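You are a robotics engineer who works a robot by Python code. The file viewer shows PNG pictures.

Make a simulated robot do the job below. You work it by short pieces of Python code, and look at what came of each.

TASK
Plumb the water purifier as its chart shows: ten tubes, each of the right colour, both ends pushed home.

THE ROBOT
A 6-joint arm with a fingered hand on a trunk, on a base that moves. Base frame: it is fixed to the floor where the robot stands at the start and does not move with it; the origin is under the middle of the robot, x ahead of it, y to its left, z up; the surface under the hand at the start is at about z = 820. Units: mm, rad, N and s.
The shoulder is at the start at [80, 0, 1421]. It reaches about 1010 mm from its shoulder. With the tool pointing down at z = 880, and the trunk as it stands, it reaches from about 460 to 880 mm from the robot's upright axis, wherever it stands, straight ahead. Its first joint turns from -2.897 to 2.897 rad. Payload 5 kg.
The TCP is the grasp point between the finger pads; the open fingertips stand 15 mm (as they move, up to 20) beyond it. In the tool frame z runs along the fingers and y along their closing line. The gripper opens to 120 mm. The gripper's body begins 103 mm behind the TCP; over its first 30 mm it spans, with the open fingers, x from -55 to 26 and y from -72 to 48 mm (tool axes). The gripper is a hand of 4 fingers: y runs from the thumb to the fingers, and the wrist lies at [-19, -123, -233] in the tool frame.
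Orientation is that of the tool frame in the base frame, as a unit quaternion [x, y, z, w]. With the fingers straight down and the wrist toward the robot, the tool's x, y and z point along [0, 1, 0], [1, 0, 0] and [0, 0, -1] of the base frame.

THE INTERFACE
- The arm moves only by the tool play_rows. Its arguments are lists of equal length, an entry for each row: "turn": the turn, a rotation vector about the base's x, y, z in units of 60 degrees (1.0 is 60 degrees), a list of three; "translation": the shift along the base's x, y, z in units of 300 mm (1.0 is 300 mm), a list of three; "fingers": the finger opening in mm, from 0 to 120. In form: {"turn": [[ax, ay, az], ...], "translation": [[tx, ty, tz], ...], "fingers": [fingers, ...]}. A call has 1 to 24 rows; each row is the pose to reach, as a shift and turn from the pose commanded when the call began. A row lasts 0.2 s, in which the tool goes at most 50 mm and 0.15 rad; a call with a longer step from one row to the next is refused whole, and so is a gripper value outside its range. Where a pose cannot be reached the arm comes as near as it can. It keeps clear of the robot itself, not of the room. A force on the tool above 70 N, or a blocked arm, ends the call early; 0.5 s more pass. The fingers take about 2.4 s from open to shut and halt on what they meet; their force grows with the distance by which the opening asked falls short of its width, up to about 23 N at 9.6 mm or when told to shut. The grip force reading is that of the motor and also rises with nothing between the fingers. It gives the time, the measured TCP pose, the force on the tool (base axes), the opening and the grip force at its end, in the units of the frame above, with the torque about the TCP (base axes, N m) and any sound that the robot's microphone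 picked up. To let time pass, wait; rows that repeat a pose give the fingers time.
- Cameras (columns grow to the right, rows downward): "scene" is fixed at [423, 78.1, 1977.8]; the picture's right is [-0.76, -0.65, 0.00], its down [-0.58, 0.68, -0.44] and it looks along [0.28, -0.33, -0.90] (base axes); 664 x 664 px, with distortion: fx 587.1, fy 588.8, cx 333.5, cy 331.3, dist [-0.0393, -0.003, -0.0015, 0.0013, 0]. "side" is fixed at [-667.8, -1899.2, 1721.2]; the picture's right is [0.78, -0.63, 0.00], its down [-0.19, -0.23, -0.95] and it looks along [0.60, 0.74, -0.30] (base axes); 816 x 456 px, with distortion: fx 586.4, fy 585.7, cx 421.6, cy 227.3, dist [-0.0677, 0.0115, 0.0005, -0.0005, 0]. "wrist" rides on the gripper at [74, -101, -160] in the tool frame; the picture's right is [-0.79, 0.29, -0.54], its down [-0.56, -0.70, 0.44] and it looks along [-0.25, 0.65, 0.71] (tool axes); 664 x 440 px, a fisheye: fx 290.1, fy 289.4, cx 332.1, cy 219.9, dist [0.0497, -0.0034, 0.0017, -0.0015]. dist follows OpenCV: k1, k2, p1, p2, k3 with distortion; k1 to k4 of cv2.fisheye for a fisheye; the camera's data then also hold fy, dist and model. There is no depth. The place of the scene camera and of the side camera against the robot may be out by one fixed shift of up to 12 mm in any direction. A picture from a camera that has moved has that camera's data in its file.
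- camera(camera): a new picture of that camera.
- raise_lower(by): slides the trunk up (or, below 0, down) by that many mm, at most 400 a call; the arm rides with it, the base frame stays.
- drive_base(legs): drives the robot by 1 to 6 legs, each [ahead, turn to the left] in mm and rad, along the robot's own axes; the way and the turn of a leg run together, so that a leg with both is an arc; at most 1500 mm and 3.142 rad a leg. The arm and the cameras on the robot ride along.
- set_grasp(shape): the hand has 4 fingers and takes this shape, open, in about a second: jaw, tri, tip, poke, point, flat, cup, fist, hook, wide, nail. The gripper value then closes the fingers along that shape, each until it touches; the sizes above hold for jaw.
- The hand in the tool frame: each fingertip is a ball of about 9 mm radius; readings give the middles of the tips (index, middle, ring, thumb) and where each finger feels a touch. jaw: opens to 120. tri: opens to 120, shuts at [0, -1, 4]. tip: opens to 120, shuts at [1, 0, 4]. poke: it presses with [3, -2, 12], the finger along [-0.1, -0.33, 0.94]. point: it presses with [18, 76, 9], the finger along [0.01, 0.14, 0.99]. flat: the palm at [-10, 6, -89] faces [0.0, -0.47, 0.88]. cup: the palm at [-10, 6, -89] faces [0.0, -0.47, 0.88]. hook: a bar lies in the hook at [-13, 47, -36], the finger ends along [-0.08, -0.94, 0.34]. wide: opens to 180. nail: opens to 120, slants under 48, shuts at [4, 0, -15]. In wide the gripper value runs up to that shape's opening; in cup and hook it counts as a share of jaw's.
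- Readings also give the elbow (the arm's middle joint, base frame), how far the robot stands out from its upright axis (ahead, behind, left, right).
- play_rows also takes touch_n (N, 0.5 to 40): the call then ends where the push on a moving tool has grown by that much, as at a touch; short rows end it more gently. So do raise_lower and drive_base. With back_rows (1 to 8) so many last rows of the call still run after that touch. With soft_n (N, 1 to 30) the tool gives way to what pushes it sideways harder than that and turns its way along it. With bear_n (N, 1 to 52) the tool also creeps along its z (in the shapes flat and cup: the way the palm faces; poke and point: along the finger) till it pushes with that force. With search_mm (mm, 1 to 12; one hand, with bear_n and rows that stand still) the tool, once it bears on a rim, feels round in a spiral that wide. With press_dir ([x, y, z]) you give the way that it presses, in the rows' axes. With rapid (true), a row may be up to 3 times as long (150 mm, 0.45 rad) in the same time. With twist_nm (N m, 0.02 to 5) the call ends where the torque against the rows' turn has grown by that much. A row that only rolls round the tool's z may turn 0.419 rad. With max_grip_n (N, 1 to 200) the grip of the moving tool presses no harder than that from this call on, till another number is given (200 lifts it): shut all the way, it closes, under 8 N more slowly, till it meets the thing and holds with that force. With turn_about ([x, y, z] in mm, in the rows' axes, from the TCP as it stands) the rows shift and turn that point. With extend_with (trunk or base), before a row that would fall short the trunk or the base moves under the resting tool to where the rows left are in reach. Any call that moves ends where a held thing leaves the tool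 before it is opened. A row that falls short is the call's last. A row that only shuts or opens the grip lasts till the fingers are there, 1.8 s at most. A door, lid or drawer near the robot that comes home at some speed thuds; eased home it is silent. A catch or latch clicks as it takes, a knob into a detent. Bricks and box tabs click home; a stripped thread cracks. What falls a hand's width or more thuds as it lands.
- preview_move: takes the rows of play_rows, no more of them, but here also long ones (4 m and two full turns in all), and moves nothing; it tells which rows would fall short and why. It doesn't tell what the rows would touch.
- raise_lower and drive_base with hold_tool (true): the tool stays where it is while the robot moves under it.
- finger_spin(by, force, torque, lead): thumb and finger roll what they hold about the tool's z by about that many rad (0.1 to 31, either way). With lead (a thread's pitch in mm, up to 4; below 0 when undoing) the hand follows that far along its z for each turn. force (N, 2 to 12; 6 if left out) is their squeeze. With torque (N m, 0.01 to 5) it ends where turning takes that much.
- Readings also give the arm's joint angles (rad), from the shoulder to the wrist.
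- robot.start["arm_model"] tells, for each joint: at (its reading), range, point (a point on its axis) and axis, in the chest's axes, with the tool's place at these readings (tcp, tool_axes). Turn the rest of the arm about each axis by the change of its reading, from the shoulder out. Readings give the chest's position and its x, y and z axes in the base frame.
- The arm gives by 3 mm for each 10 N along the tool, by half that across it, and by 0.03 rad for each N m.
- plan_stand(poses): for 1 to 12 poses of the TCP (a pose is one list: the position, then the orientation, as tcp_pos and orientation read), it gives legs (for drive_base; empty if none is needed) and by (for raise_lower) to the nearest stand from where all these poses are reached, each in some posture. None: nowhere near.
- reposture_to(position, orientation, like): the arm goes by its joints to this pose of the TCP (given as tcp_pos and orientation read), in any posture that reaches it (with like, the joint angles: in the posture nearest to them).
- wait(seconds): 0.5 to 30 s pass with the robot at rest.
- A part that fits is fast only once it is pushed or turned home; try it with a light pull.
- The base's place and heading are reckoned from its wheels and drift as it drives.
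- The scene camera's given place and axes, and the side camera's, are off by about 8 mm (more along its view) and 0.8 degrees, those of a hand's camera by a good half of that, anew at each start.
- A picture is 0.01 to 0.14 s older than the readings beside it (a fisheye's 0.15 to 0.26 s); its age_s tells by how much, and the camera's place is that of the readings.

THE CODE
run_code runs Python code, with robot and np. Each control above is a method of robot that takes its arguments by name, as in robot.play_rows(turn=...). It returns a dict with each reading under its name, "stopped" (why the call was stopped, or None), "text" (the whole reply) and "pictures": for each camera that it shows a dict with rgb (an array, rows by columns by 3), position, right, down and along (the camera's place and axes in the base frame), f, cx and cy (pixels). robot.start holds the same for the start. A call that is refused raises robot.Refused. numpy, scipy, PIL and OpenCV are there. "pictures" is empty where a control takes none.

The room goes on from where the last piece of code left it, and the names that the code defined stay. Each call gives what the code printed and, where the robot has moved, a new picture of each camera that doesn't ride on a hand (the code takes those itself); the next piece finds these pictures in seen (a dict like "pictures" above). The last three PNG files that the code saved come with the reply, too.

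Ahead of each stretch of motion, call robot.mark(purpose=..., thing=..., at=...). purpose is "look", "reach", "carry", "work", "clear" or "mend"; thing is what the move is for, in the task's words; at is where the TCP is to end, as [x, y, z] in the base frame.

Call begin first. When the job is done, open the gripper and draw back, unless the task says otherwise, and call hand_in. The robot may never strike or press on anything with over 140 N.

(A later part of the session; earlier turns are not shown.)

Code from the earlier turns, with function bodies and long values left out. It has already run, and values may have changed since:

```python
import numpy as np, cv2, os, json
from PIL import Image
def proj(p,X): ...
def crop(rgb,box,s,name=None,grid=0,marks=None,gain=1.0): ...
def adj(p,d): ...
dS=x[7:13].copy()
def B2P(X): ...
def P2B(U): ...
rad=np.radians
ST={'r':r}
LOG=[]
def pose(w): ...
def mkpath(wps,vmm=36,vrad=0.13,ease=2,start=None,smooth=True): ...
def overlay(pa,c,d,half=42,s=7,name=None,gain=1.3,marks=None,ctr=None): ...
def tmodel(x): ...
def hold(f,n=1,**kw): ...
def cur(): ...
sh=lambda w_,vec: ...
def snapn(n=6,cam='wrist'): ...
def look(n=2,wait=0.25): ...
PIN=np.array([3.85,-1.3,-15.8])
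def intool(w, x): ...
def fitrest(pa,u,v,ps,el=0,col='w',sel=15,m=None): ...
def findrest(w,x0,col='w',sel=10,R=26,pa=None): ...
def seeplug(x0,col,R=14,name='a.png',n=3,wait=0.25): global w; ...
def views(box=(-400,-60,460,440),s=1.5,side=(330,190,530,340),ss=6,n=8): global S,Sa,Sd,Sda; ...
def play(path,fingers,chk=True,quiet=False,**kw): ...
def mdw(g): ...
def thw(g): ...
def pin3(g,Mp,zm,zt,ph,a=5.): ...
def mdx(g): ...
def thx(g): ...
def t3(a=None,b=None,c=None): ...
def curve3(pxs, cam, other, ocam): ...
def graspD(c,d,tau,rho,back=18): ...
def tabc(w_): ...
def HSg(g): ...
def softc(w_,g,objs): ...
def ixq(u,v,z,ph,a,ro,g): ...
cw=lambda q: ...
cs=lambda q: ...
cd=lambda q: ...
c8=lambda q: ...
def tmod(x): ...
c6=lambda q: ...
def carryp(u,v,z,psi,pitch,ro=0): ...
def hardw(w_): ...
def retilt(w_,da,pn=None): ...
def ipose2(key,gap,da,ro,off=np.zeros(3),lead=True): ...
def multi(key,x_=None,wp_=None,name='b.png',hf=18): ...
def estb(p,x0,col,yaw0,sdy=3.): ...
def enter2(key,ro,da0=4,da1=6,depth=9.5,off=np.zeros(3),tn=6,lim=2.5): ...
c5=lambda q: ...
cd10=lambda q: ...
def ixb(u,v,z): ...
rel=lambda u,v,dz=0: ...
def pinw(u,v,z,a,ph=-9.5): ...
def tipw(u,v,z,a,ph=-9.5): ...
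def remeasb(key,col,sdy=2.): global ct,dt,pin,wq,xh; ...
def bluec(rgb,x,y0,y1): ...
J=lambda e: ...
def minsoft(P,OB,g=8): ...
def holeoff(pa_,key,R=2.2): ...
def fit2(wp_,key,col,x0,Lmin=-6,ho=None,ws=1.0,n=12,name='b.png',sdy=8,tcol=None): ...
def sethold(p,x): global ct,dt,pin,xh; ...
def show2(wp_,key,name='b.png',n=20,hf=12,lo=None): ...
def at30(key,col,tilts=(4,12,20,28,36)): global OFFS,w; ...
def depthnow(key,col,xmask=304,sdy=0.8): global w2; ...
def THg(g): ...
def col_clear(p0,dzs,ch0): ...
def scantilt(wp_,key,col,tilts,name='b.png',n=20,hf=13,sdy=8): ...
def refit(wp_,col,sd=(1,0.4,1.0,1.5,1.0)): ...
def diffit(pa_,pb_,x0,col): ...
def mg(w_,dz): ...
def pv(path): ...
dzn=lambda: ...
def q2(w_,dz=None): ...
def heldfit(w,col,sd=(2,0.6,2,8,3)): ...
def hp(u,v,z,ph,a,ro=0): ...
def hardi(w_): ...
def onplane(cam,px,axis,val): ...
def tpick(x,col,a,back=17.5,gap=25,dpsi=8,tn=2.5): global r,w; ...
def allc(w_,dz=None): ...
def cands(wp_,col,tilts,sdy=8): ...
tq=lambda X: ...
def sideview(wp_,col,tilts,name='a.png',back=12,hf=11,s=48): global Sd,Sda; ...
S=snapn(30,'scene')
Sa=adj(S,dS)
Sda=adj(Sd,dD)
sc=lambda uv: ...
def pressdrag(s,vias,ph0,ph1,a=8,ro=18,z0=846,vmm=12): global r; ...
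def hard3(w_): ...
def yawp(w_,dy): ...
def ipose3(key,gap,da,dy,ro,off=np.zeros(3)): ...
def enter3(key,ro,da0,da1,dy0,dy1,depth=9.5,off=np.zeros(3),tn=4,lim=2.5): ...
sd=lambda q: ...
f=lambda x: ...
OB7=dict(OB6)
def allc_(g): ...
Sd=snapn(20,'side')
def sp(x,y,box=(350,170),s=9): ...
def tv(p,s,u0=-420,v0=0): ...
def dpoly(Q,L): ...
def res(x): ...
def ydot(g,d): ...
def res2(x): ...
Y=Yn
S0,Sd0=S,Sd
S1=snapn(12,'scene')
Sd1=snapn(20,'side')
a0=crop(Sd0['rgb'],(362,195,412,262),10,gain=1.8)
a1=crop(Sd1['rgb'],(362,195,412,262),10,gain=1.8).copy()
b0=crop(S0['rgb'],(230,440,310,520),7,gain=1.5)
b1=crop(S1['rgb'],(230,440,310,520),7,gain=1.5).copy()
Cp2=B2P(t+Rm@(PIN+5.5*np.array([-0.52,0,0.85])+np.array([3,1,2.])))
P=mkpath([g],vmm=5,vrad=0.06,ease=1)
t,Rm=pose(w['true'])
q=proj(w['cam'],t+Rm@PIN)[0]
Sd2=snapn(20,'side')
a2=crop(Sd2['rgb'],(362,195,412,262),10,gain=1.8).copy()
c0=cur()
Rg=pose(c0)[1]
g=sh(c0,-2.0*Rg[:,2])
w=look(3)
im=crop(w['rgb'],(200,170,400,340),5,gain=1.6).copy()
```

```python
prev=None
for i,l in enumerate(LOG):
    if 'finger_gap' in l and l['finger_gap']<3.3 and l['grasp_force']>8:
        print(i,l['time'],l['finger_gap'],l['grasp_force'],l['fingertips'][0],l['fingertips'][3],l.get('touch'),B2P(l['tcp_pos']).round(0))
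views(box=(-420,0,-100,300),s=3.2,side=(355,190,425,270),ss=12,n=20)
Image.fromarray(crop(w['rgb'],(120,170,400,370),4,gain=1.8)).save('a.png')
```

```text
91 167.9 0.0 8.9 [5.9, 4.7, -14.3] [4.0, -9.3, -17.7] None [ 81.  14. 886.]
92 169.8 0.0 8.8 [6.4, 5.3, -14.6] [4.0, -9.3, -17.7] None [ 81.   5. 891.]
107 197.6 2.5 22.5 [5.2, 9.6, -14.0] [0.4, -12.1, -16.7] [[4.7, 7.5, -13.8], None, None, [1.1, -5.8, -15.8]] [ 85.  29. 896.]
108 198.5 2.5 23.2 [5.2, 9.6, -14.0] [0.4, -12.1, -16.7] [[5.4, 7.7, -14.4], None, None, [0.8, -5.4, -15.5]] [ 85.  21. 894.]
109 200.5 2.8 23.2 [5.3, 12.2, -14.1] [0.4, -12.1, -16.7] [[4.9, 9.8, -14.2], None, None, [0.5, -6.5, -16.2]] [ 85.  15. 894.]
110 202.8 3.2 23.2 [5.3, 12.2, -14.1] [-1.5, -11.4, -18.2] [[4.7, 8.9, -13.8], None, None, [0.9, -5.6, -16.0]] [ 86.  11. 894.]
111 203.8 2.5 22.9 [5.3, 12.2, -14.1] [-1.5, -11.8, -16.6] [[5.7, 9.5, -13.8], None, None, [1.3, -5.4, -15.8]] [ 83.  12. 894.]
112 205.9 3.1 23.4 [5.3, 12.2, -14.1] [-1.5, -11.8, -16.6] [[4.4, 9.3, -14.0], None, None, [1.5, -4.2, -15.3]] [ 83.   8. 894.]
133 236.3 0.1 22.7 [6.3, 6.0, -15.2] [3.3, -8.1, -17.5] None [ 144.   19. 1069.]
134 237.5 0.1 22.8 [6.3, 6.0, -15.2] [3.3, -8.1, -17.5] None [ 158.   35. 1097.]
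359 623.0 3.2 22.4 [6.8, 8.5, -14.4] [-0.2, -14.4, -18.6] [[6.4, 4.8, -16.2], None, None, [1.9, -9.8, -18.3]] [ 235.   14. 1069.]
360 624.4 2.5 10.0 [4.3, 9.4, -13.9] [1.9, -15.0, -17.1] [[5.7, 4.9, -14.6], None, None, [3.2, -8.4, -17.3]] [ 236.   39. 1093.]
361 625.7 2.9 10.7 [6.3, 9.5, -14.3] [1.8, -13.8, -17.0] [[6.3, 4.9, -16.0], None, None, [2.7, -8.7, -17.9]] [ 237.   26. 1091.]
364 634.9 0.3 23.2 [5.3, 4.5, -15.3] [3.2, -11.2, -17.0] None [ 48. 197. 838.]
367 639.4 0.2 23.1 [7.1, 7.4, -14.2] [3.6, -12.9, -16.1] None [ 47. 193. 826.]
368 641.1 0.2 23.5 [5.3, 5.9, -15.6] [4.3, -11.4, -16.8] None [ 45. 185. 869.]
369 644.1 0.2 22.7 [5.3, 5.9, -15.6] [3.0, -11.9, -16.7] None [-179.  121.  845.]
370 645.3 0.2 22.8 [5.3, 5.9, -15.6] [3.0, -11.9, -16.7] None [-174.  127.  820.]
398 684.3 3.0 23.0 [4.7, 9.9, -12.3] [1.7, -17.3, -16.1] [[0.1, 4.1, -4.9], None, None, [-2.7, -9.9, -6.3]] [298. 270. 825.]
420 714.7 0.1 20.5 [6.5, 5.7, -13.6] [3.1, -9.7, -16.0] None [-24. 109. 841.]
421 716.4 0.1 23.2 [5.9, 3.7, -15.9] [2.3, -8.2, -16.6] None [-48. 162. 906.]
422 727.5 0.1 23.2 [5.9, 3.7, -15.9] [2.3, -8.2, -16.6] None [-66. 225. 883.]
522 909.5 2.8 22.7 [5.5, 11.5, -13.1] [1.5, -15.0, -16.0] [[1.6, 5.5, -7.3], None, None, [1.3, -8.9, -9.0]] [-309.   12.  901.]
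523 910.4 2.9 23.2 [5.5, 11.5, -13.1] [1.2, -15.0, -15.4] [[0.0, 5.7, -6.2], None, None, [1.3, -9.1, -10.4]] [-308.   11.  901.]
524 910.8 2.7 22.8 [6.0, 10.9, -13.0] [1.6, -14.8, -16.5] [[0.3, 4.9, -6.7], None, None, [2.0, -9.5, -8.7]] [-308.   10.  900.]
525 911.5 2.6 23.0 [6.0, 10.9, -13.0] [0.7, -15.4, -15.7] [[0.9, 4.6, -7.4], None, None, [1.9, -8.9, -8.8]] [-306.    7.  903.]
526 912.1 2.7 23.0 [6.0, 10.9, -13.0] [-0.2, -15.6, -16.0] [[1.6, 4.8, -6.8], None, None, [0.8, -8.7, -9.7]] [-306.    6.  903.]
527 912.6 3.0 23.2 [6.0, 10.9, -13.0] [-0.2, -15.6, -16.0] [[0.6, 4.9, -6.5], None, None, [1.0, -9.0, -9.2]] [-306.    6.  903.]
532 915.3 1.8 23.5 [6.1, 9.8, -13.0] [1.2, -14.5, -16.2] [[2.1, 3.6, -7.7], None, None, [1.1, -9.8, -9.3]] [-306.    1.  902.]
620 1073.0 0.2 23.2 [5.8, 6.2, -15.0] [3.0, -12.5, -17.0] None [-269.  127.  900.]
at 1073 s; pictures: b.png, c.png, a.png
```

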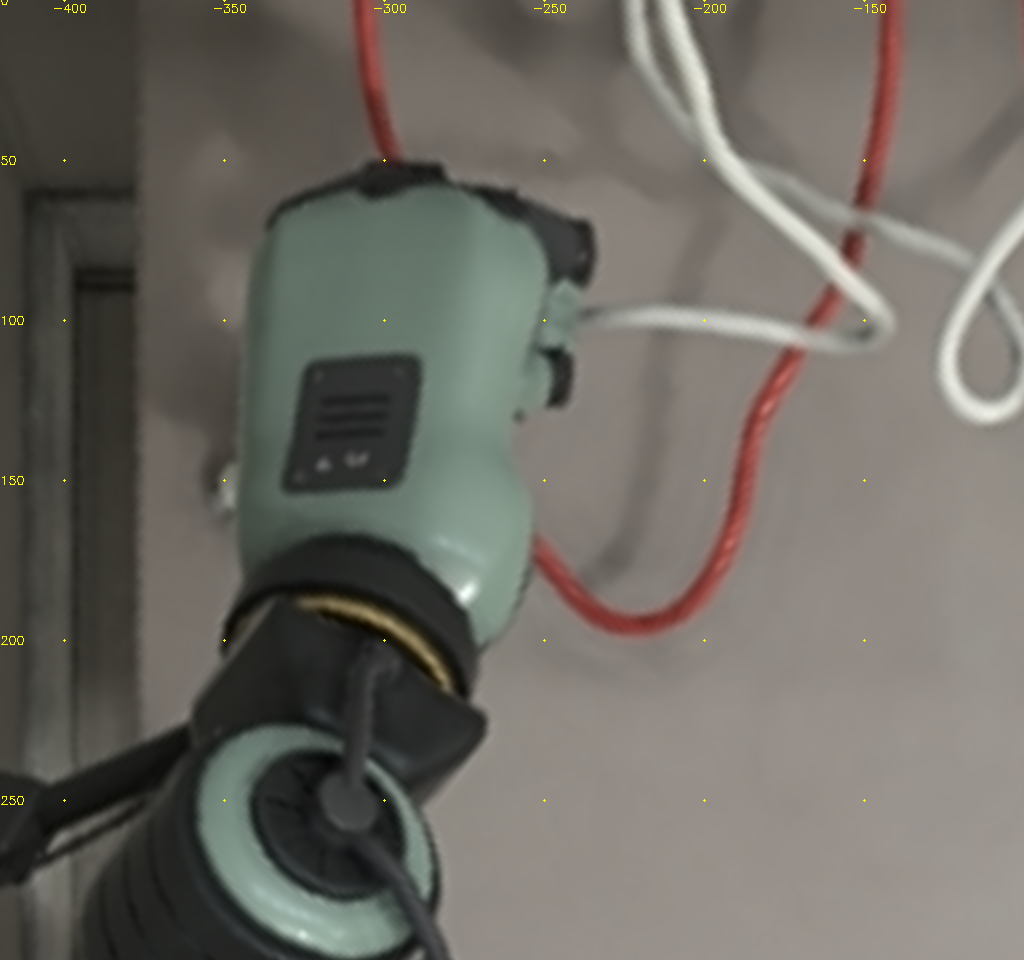

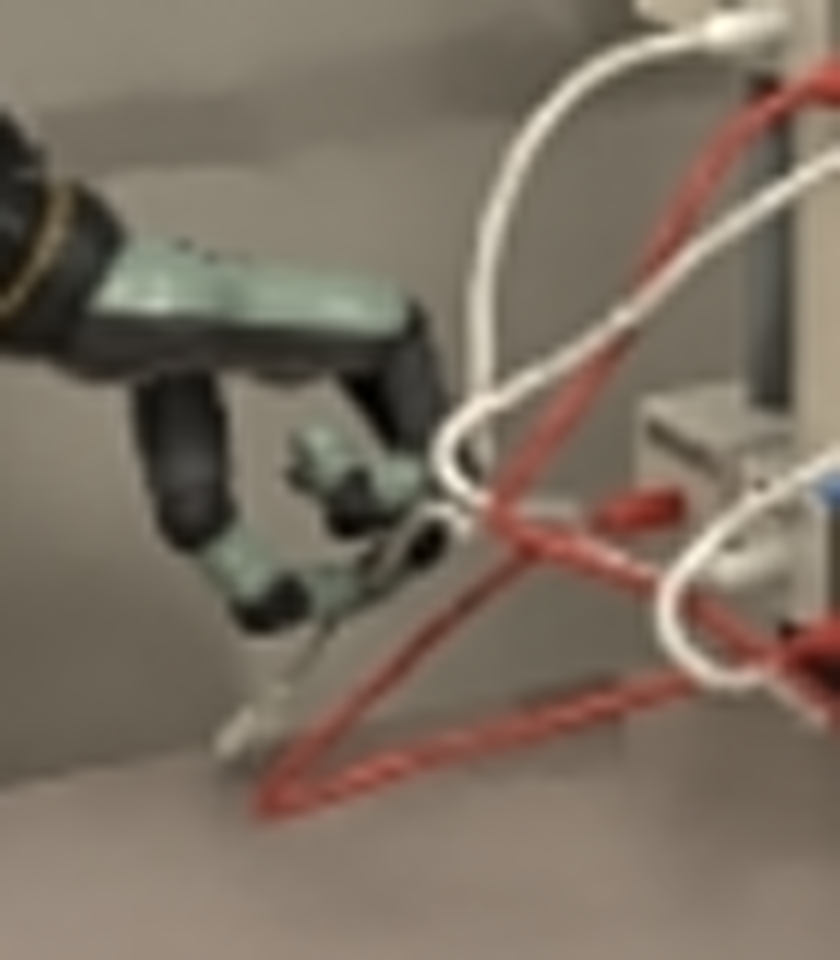

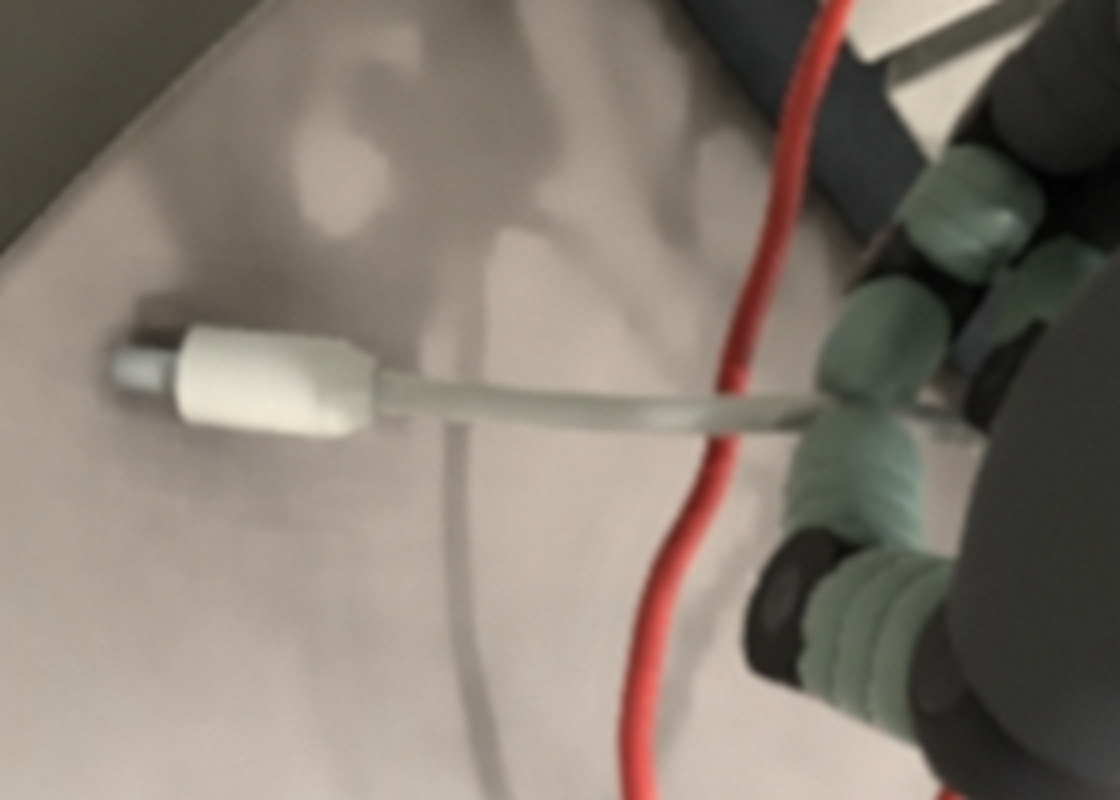

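```python
c0=cur(); t,Rm=pose(c0); p0=B2P(t+Rm@PIN); print(p0)
E=hp(-205,248,880,148,-6,-5)
P=mkpath([hp(-272,152,945,100,-17,-12),hp(-232,228,935,132,-9,-7),E],vmm=16,vrad=0.08,ease=2)
s=pv(P); print(s[:25],len(P),round(min(q2(p) for p in P),2))
for p in P:
    t,Rm=pose(p); pp=B2P(t+Rm@PIN); tip=B2P(t+Rm@(PIN+120*np.array([np.cos(rad(29)),0,np.sin(rad(29))])))
    print(p.round(0),'len',round(np.linalg.norm(pp-[-228,38,1110])),'tip',tip.round(0),softc(p,2,{'R2':OB7['R2'],'X':OB7['X']}),allc(p),mg(p,130))
```

```text
[-279.14  133.65  912.59]
every row is in reach
fin 16 -0.07
[-269.  131.  904.   95.  -21.  -14.] len 222 tip [-358.  120.  828.] R2:26(23) X:59(20) tab 78 hard 47 (47, 12, 5)  1.07j4
[-267.  137.  912.   97.  -19.  -14.] len 218 tip [-357.  131.  837.] R2:35(16) X:64(20) tab 86 hard 56 (56, 12, 5)  1.08j4
[-264.  146.  920.  101.  -18.  -13.] len 215 tip [-355.  148.  847.] R2:45(16) X:69(20) tab 95 hard 73 (73, 12, 5)  1.09j2
[-260.  156.  924.  104.  -16.  -12.] len 216 tip [-353.  166.  854.] R2:52(16) X:72(20) tab 100 hard 92 (92, 12, 5)  1.01j2
[-256.  165.  926.  108.  -15.  -11.] len 219 tip [-349.  183.  858.] R2:57(16) X:74(20) tab 103 hard 110 (99, 22, 0)  0.96j2
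[-251.  174.  927.  112.  -14.  -10.] len 223 tip [-344.  200.  860.] R2:60(16) X:73(21) tab 104 hard 121 (99, 22, 0)  0.91j2
[-247.  184.  926.  116.  -13.  -10.] len 229 tip [-338.  217.  861.] R2:62(16) X:70(21) tab 104 hard 134 (99, 22, 0)  0.88j2
[-243.  193.  924.  120.  -12.   -9.] len 236 tip [-332.  234.  860.] R2:63(16) X:66(8) tab 102 hard 149 (99, 22, 0)  0.86j2
[-238.  201.  920.  124.  -11.   -8.] len 245 tip [-324.  250.  858.] R2:62(16) X:60(8) tab 99 hard 165 (99, 22, 0)  0.85j2
[-233.  209.  915.  128.  -10.   -8.] len 254 tip [-316.  265.  854.] R2:60(16) X:53(8) tab 94 hard 166 (99, 22, 0)  0.85j2
[-228.  217.  908.  132.   -9.   -7.] len 264 tip [-307.  280.  849.] R2:56(16) X:47(8) tab 88 hard 159 (99, 22, 0)  0.86j2
[-222.  224.  900.  136.   -8.   -7.] len 275 tip [-297.  293.  842.] R2:50(16) X:42(8) tab 80 hard 151 (99, 22, 0)  0.89j2
[-216.  231.  889.  140.   -8.   -6.] len 286 tip [-286.  306.  833.] R2:43(16) X:37(8) tab 70 hard 141 (99, 22, 0)  0.92j2
[-210.  237.  878.  144.   -7.   -5.] len 299 tip [-274.  318.  823.] R2:35(16) X:35(8) tab 59 hard 129 (99, 22, 0)  0.97j2
[-206.  240.  869.  147.   -6.   -5.] len 308 tip [-266.  325.  815.] R2:30(16) X:35(8) tab 51 hard 120 (99, 22, 0)  0.95j4
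[-204.  242.  865.  148.   -6.   -5.] len 312 tip [-262.  328.  811.] R2:28(16) X:34(6) tab 47 hard 116 (99, 22, 0)  0.93j4
at 1073 s; pictures: scene, side
```

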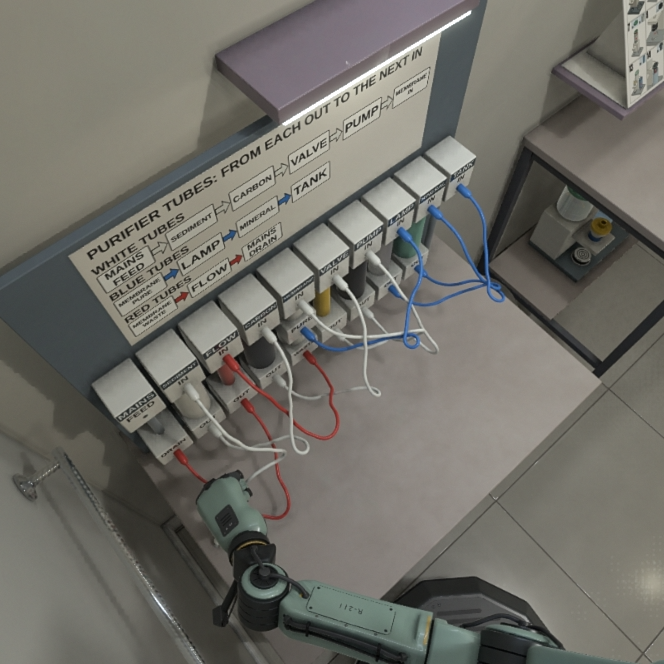

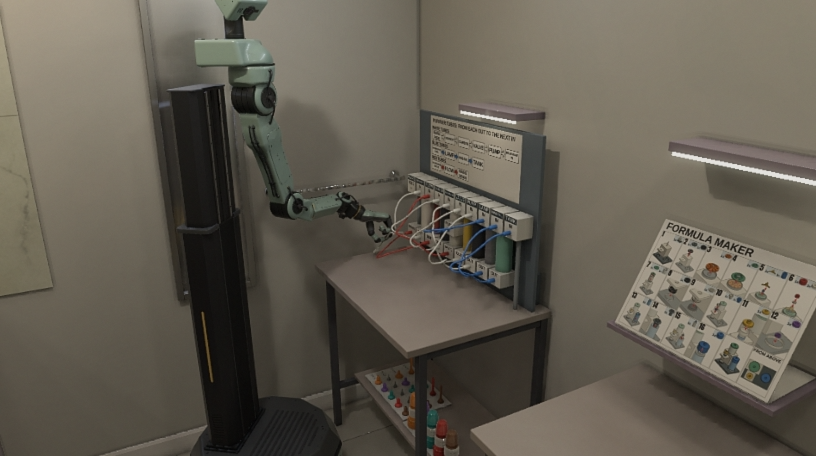

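```python
E=hp(-207,247,876,148,-3,-4)
P=mkpath([hp(-272,152,945,100,-17,-12),hp(-232,228,935,132,-8,-7),E],vmm=16,vrad=0.08,ease=2)
s=pv(P); assert s.startswith('every')
robot.mark(purpose="carry", thing="last white tube's free end, to lay its plug on the open table", at=[float(v) for v in pose(E)[0]])
r=play(P,0,chk=False)
w=look(3)
views(box=(-420,60,-40,420),s=2.8,side=(335,185,425,285),ss=10,n=12)
Image.fromarray(crop(w['rgb'],(100,140,400,400),4,gain=1.6)).save('a.png')
```

```text
t1076.9 at [-206.3  238.3  859.8  147.9   -3.1   -3.9] F [-0.7  0.3  0.5] gap 0.2 grip 23.4 tips [5.8, 4.7, -15.5] [2.7, -12.0, -16.6] {'stops so far': '1, the hardest at 90 N'}
true [-205.6  239.4  860.4  148.1   -3.1   -4.1] cmd [-206.5  241.8  860.6  148.    -3.    -4. ] holes 1
at 1077 s; pictures: scene, side, b.png, c.png, a.png
```

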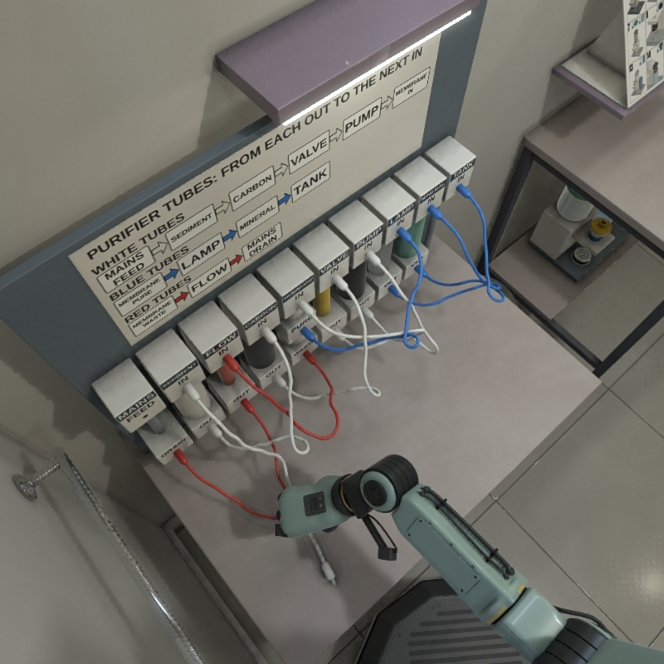

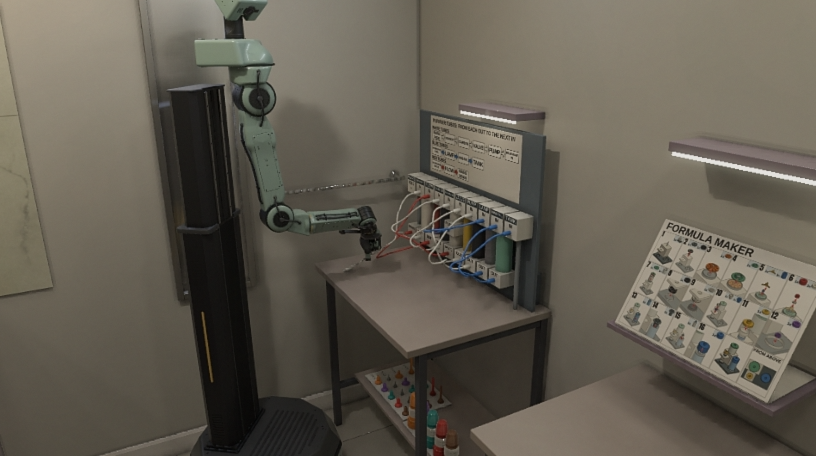

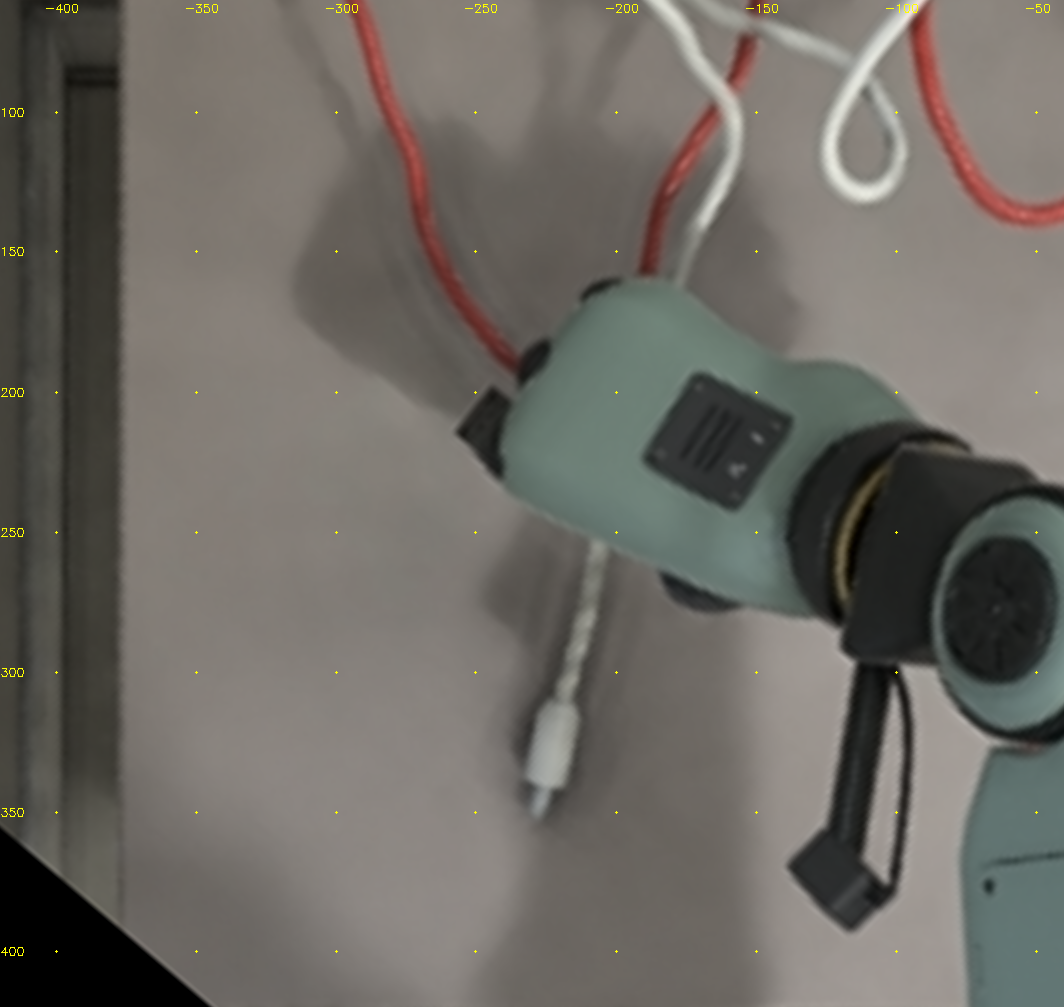

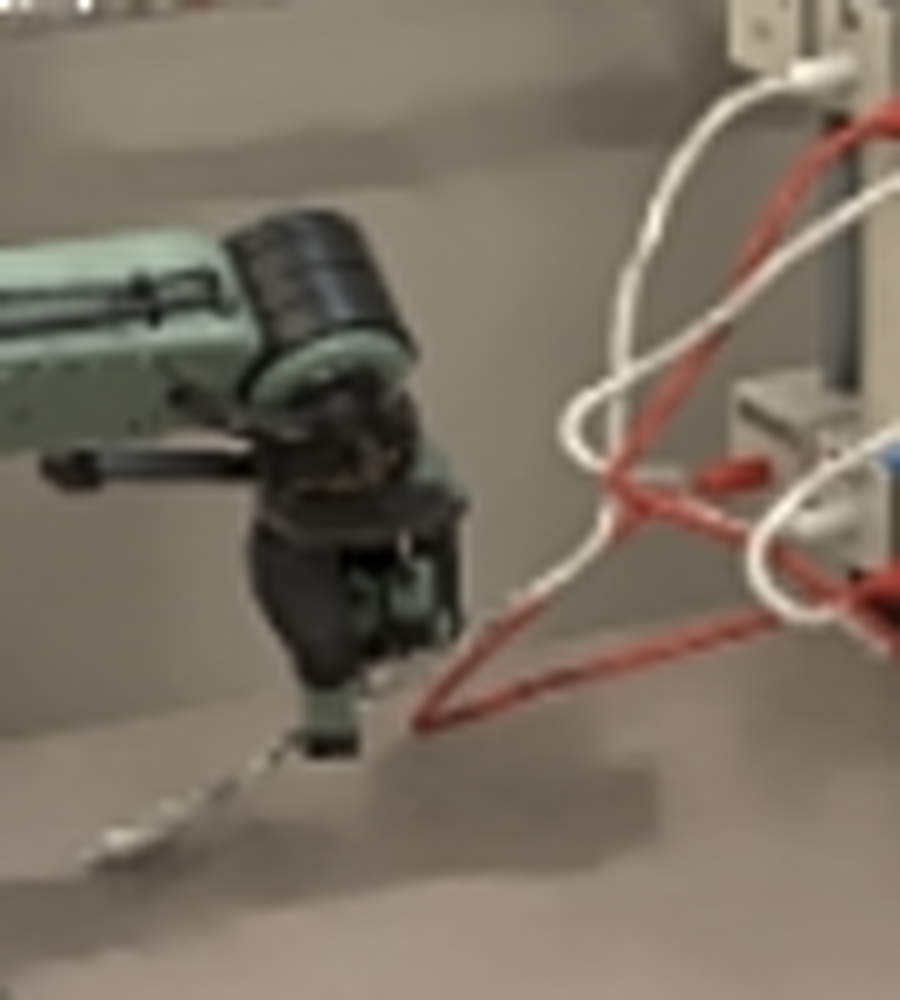

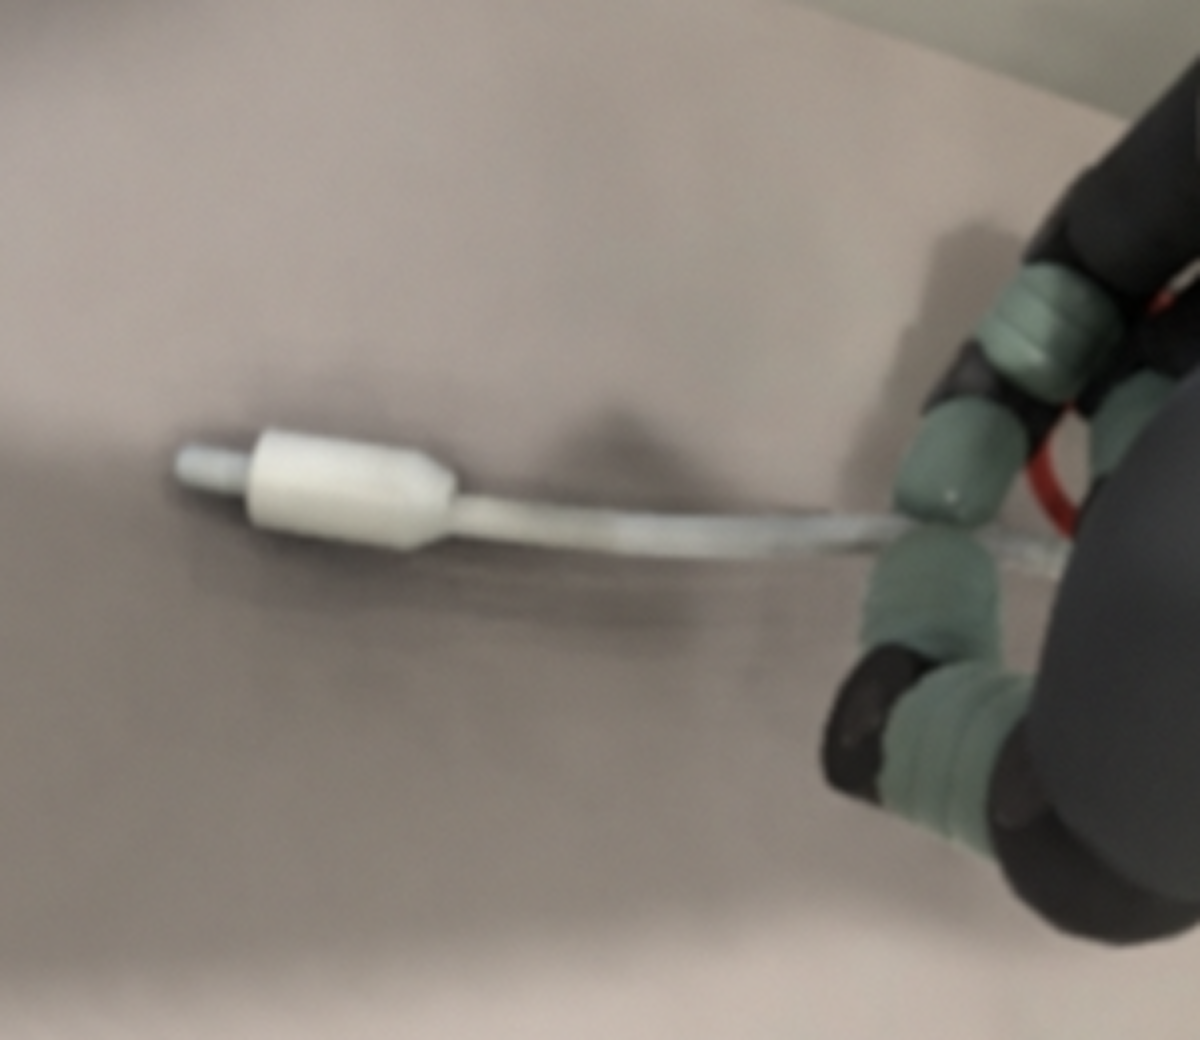

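```python
robot.mark(purpose="clear", thing="last white tube's free leg", at=[float(v) for v in pose(cur())[0]])
r=hold(24,1)
w=look(3,0.4)
views(box=(-420,60,-40,420),s=2.8,side=(335,185,425,285),ss=10,n=12)
Image.fromarray(crop(w['rgb'],(100,140,400,400),4,gain=1.6)).save('a.png')
```

```text
t1077.9 at [-206.3  238.5  859.4  147.8   -3.1   -3.9] F [-1.7 -0.2 -1. ] mean [-0.1  0.   0.4] gap 25.1 grip 0.1 tips [3.6, 21.5, -14.1] [3.3, -23.4, -16.1] {'stops so far': '1, the hardest at 90 N'}
true [-205.4  239.8  859.4  147.9   -3.    -4. ] cmd [-206.5  241.8  860.6  148.    -3.    -4. ] holes 1
at 1078 s; pictures: scene, side, b.png, c.png, a.png
```

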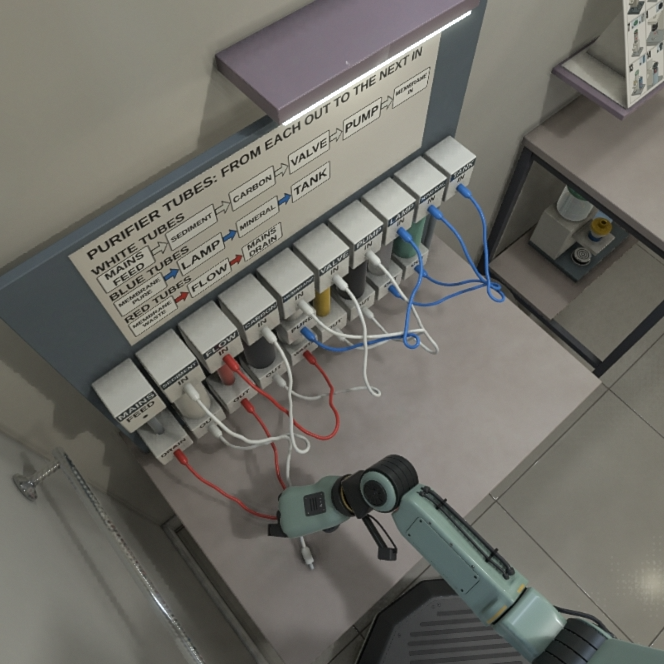

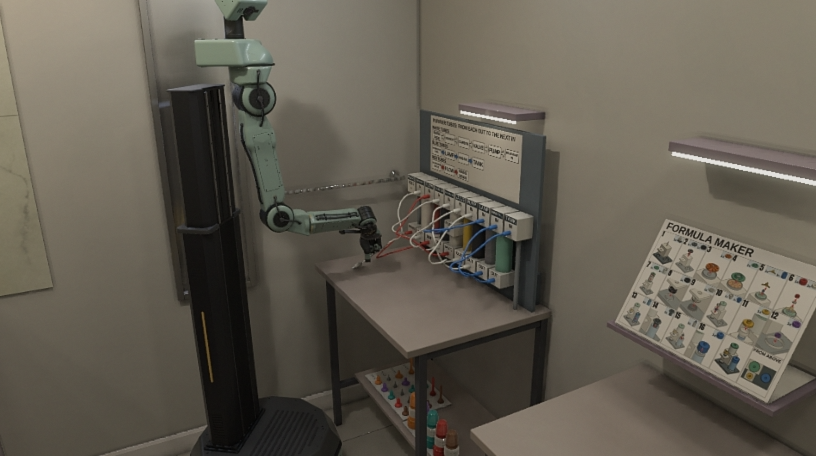

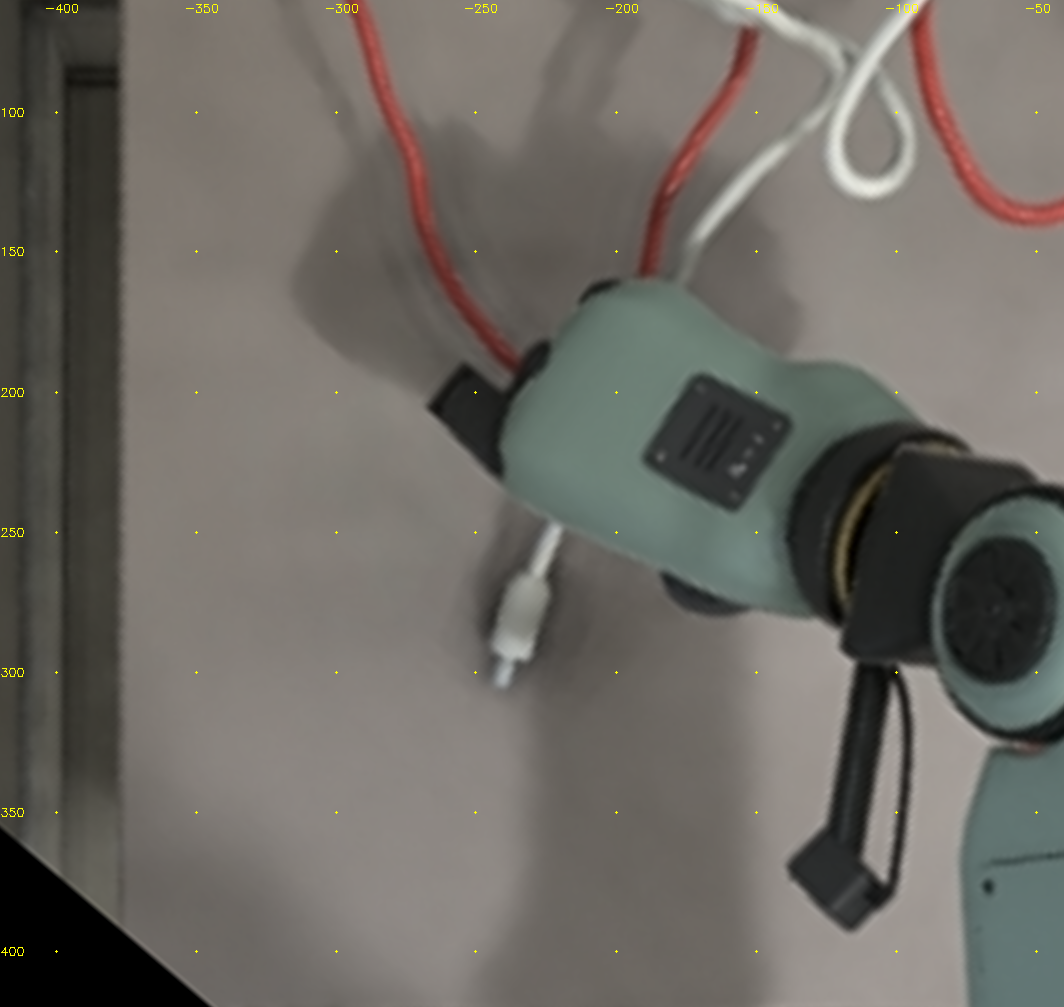

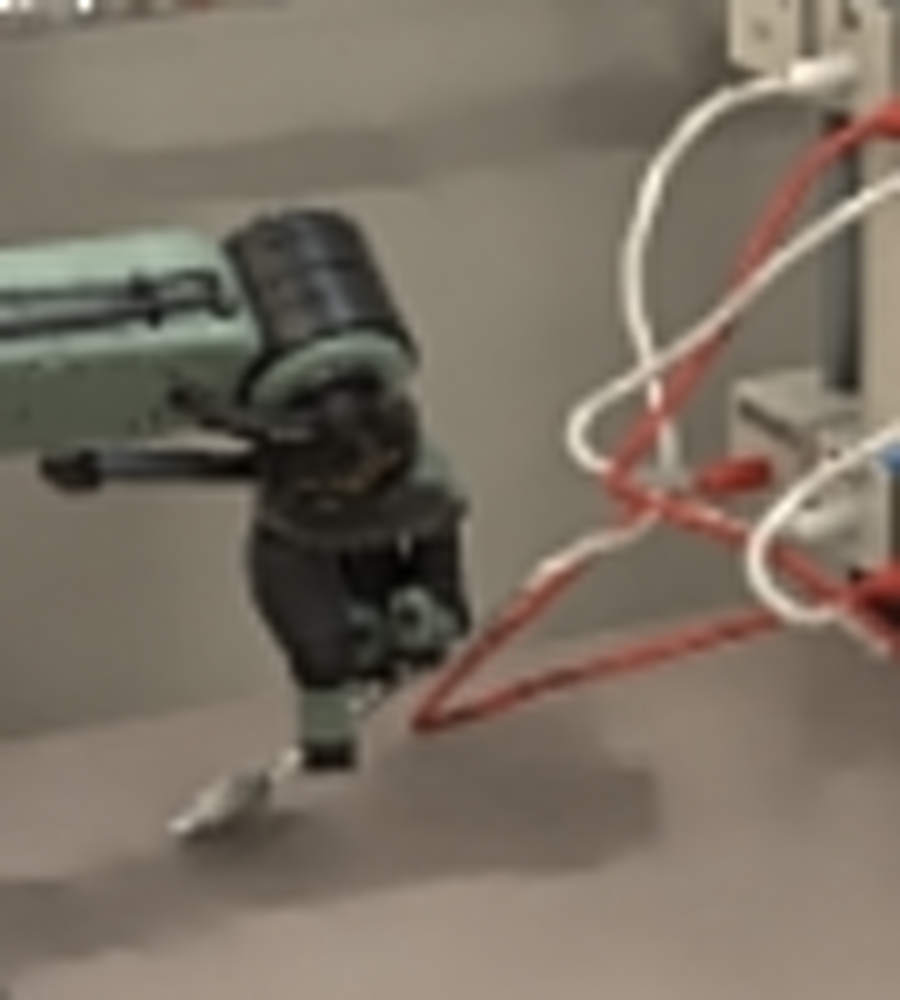

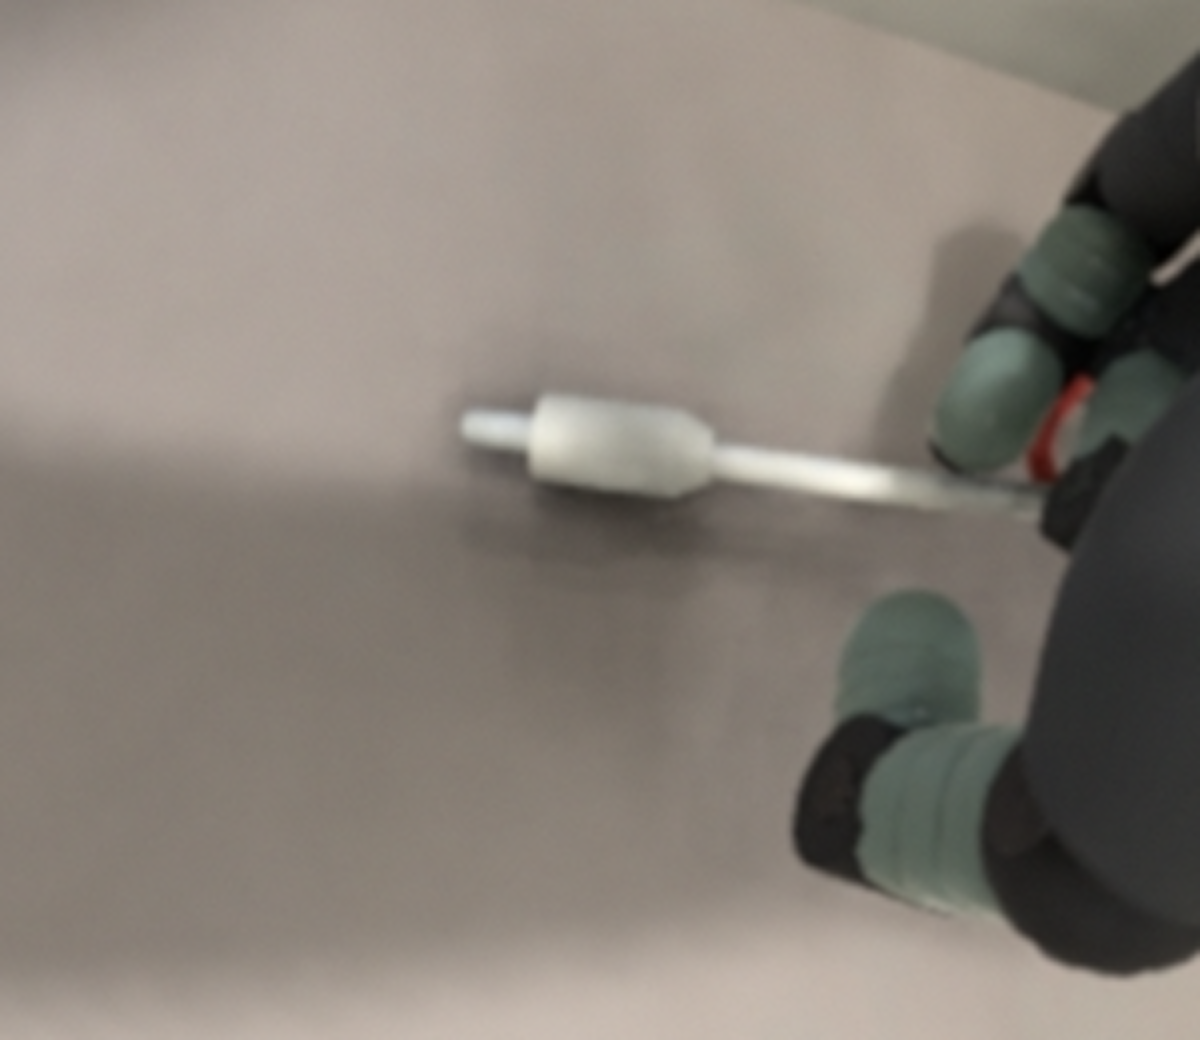

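```python
for p0_ in (-15,-28,-40):
    x=findrest(w,np.array([-238,293,832,160,p0_]),col='w',R=12,sel=10)
    xs,inf=fitrest(Sa,-237,293,162,p0_,'w',sel=10); print('   scene',xs.round(1),inf['rms'],inf['W'])
```

```text
plug [-238.4  290.5  827.2  170.   -12.3] score 23.2 0.81 81.0
   scene [-238.1  292.7  827.   162.1  -15.6] 0.46 38.0
plug [-237.7  290.9  828.9  161.5  -28.8] score 23.2 0.61 84.0
   scene [-238.   292.2  828.4  162.1  -26. ] 0.41 34.0
plug [-237.5  290.8  829.4  159.8  -31.7] score 21.3 0.62 84.0
   scene [-237.8  291.9  830.   162.9  -35.7] 0.46 33.0
at 1078 s; pictures: none, as the robot has not moved
```

```python
xP=np.array([-237.7,291.0,828.9,161.5,-28.5])
c,d=tmodel(xP); Pp=B2P(c-17.5*d); print(Pp)
Gp=hp(*Pp,154,-6,0); ST['cmd']=w['true'].copy()
P=mkpath([Gp],vmm=10,vrad=0.06,ease=1); s=pv(P); print(s[:25],len(P),softc(Gp,24,{'R2':OB7['R2']}),allc(Gp),mg(Gp,130)); assert s.startswith('every')
robot.mark(purpose="reach", thing="last white tube's second plug", at=[float(v) for v in pose(Gp)[0]])
r=play(P,24,chk=False)
x=seeplug(xP,'w',R=10)
```

```text
[-232.82  276.42  837.25]
every row is in reach
fin 7 R2:21(20) tab 7 hard 71 (71, 19, 0)  0.98j4
t1079.9 at [-231.7  272.1  821.3  154.    -6.2    0.3] F [ 0.1  0.5 -0.5] gap 25.3 grip 0.1 tips [3.6, 21.5, -14.1] [3.2, -21.9, -17.2] {'stops so far': '1, the hardest at 90 N'}
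true [-233.4  271.8  820.4  154.1   -6.1    0.3] cmd [-231.6  270.9  821.9  154.    -6.     0. ] holes 0
tips [array([-255. ,  266.9,  833.9]), array([-216. ,  285.8,  837.3])]
plug [-248.   287.   828.8  138.9  -28.5] score 10.5 1.03 36.0
in tool (back,y,h,tilt,yaw) [17.4  3.7 -1.2 23.2 13.4]
at 1080 s; pictures: scene, side, a.png
```

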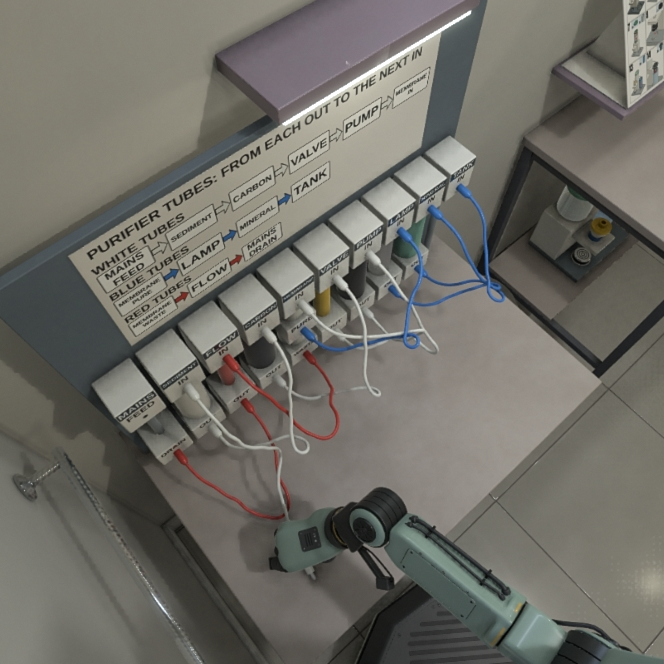

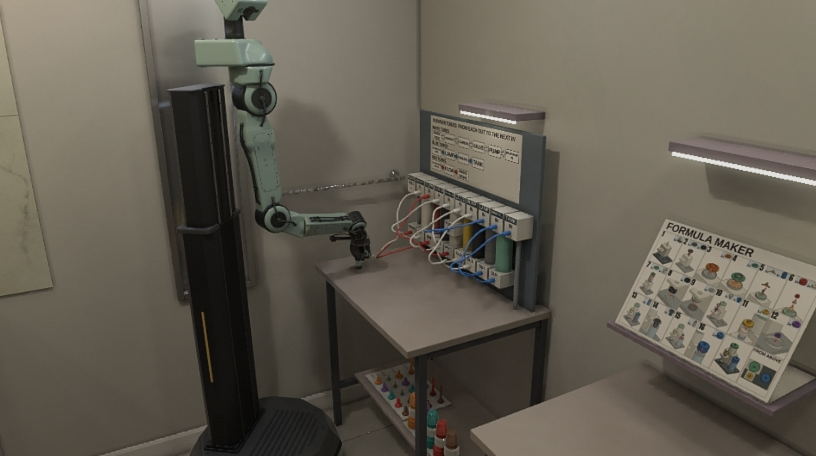

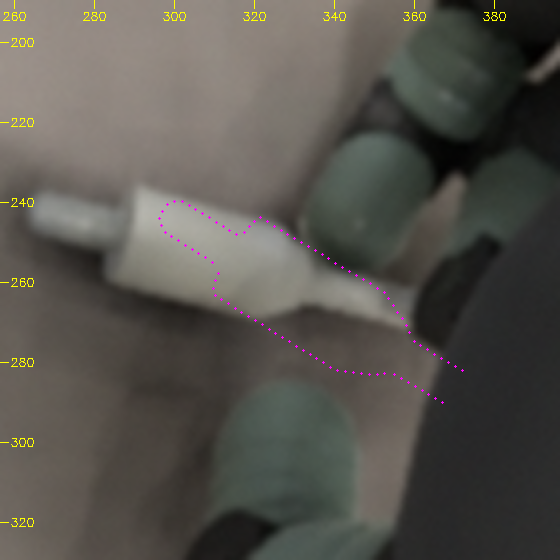

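```python
print(onplane(w['cam'],(288,248),2,828.5))
Sa=adj(snapn(10,'scene'),dS)
for p0_ in (-15,-28):
    x=findrest(w,np.array([-249,303,828.5,160,p0_]),col='w',R=14,sel=10); print(intool(w,x))
overlay(w['cam'],*tmodel(x),name='a.png',gain=1.5,half=70,s=5)
views(box=(-340,160,-140,360),s=4,side=(335,225,405,285),ss=12,n=12)
```

```text
[-248.1   307.18  828.5 ]
plug [-248.1  308.6  828.3  164.   -25.4] score 25.6 0.56 105.0
[33.7  3.5 -8.2 19.7 -8.8]
plug [-248.   308.8  828.6  162.8  -27.5] score 25.3 0.51 105.0
[33.5  2.6 -9.7 21.7 -7.6]
at 1080 s; pictures: a.png, b.png, c.png
```

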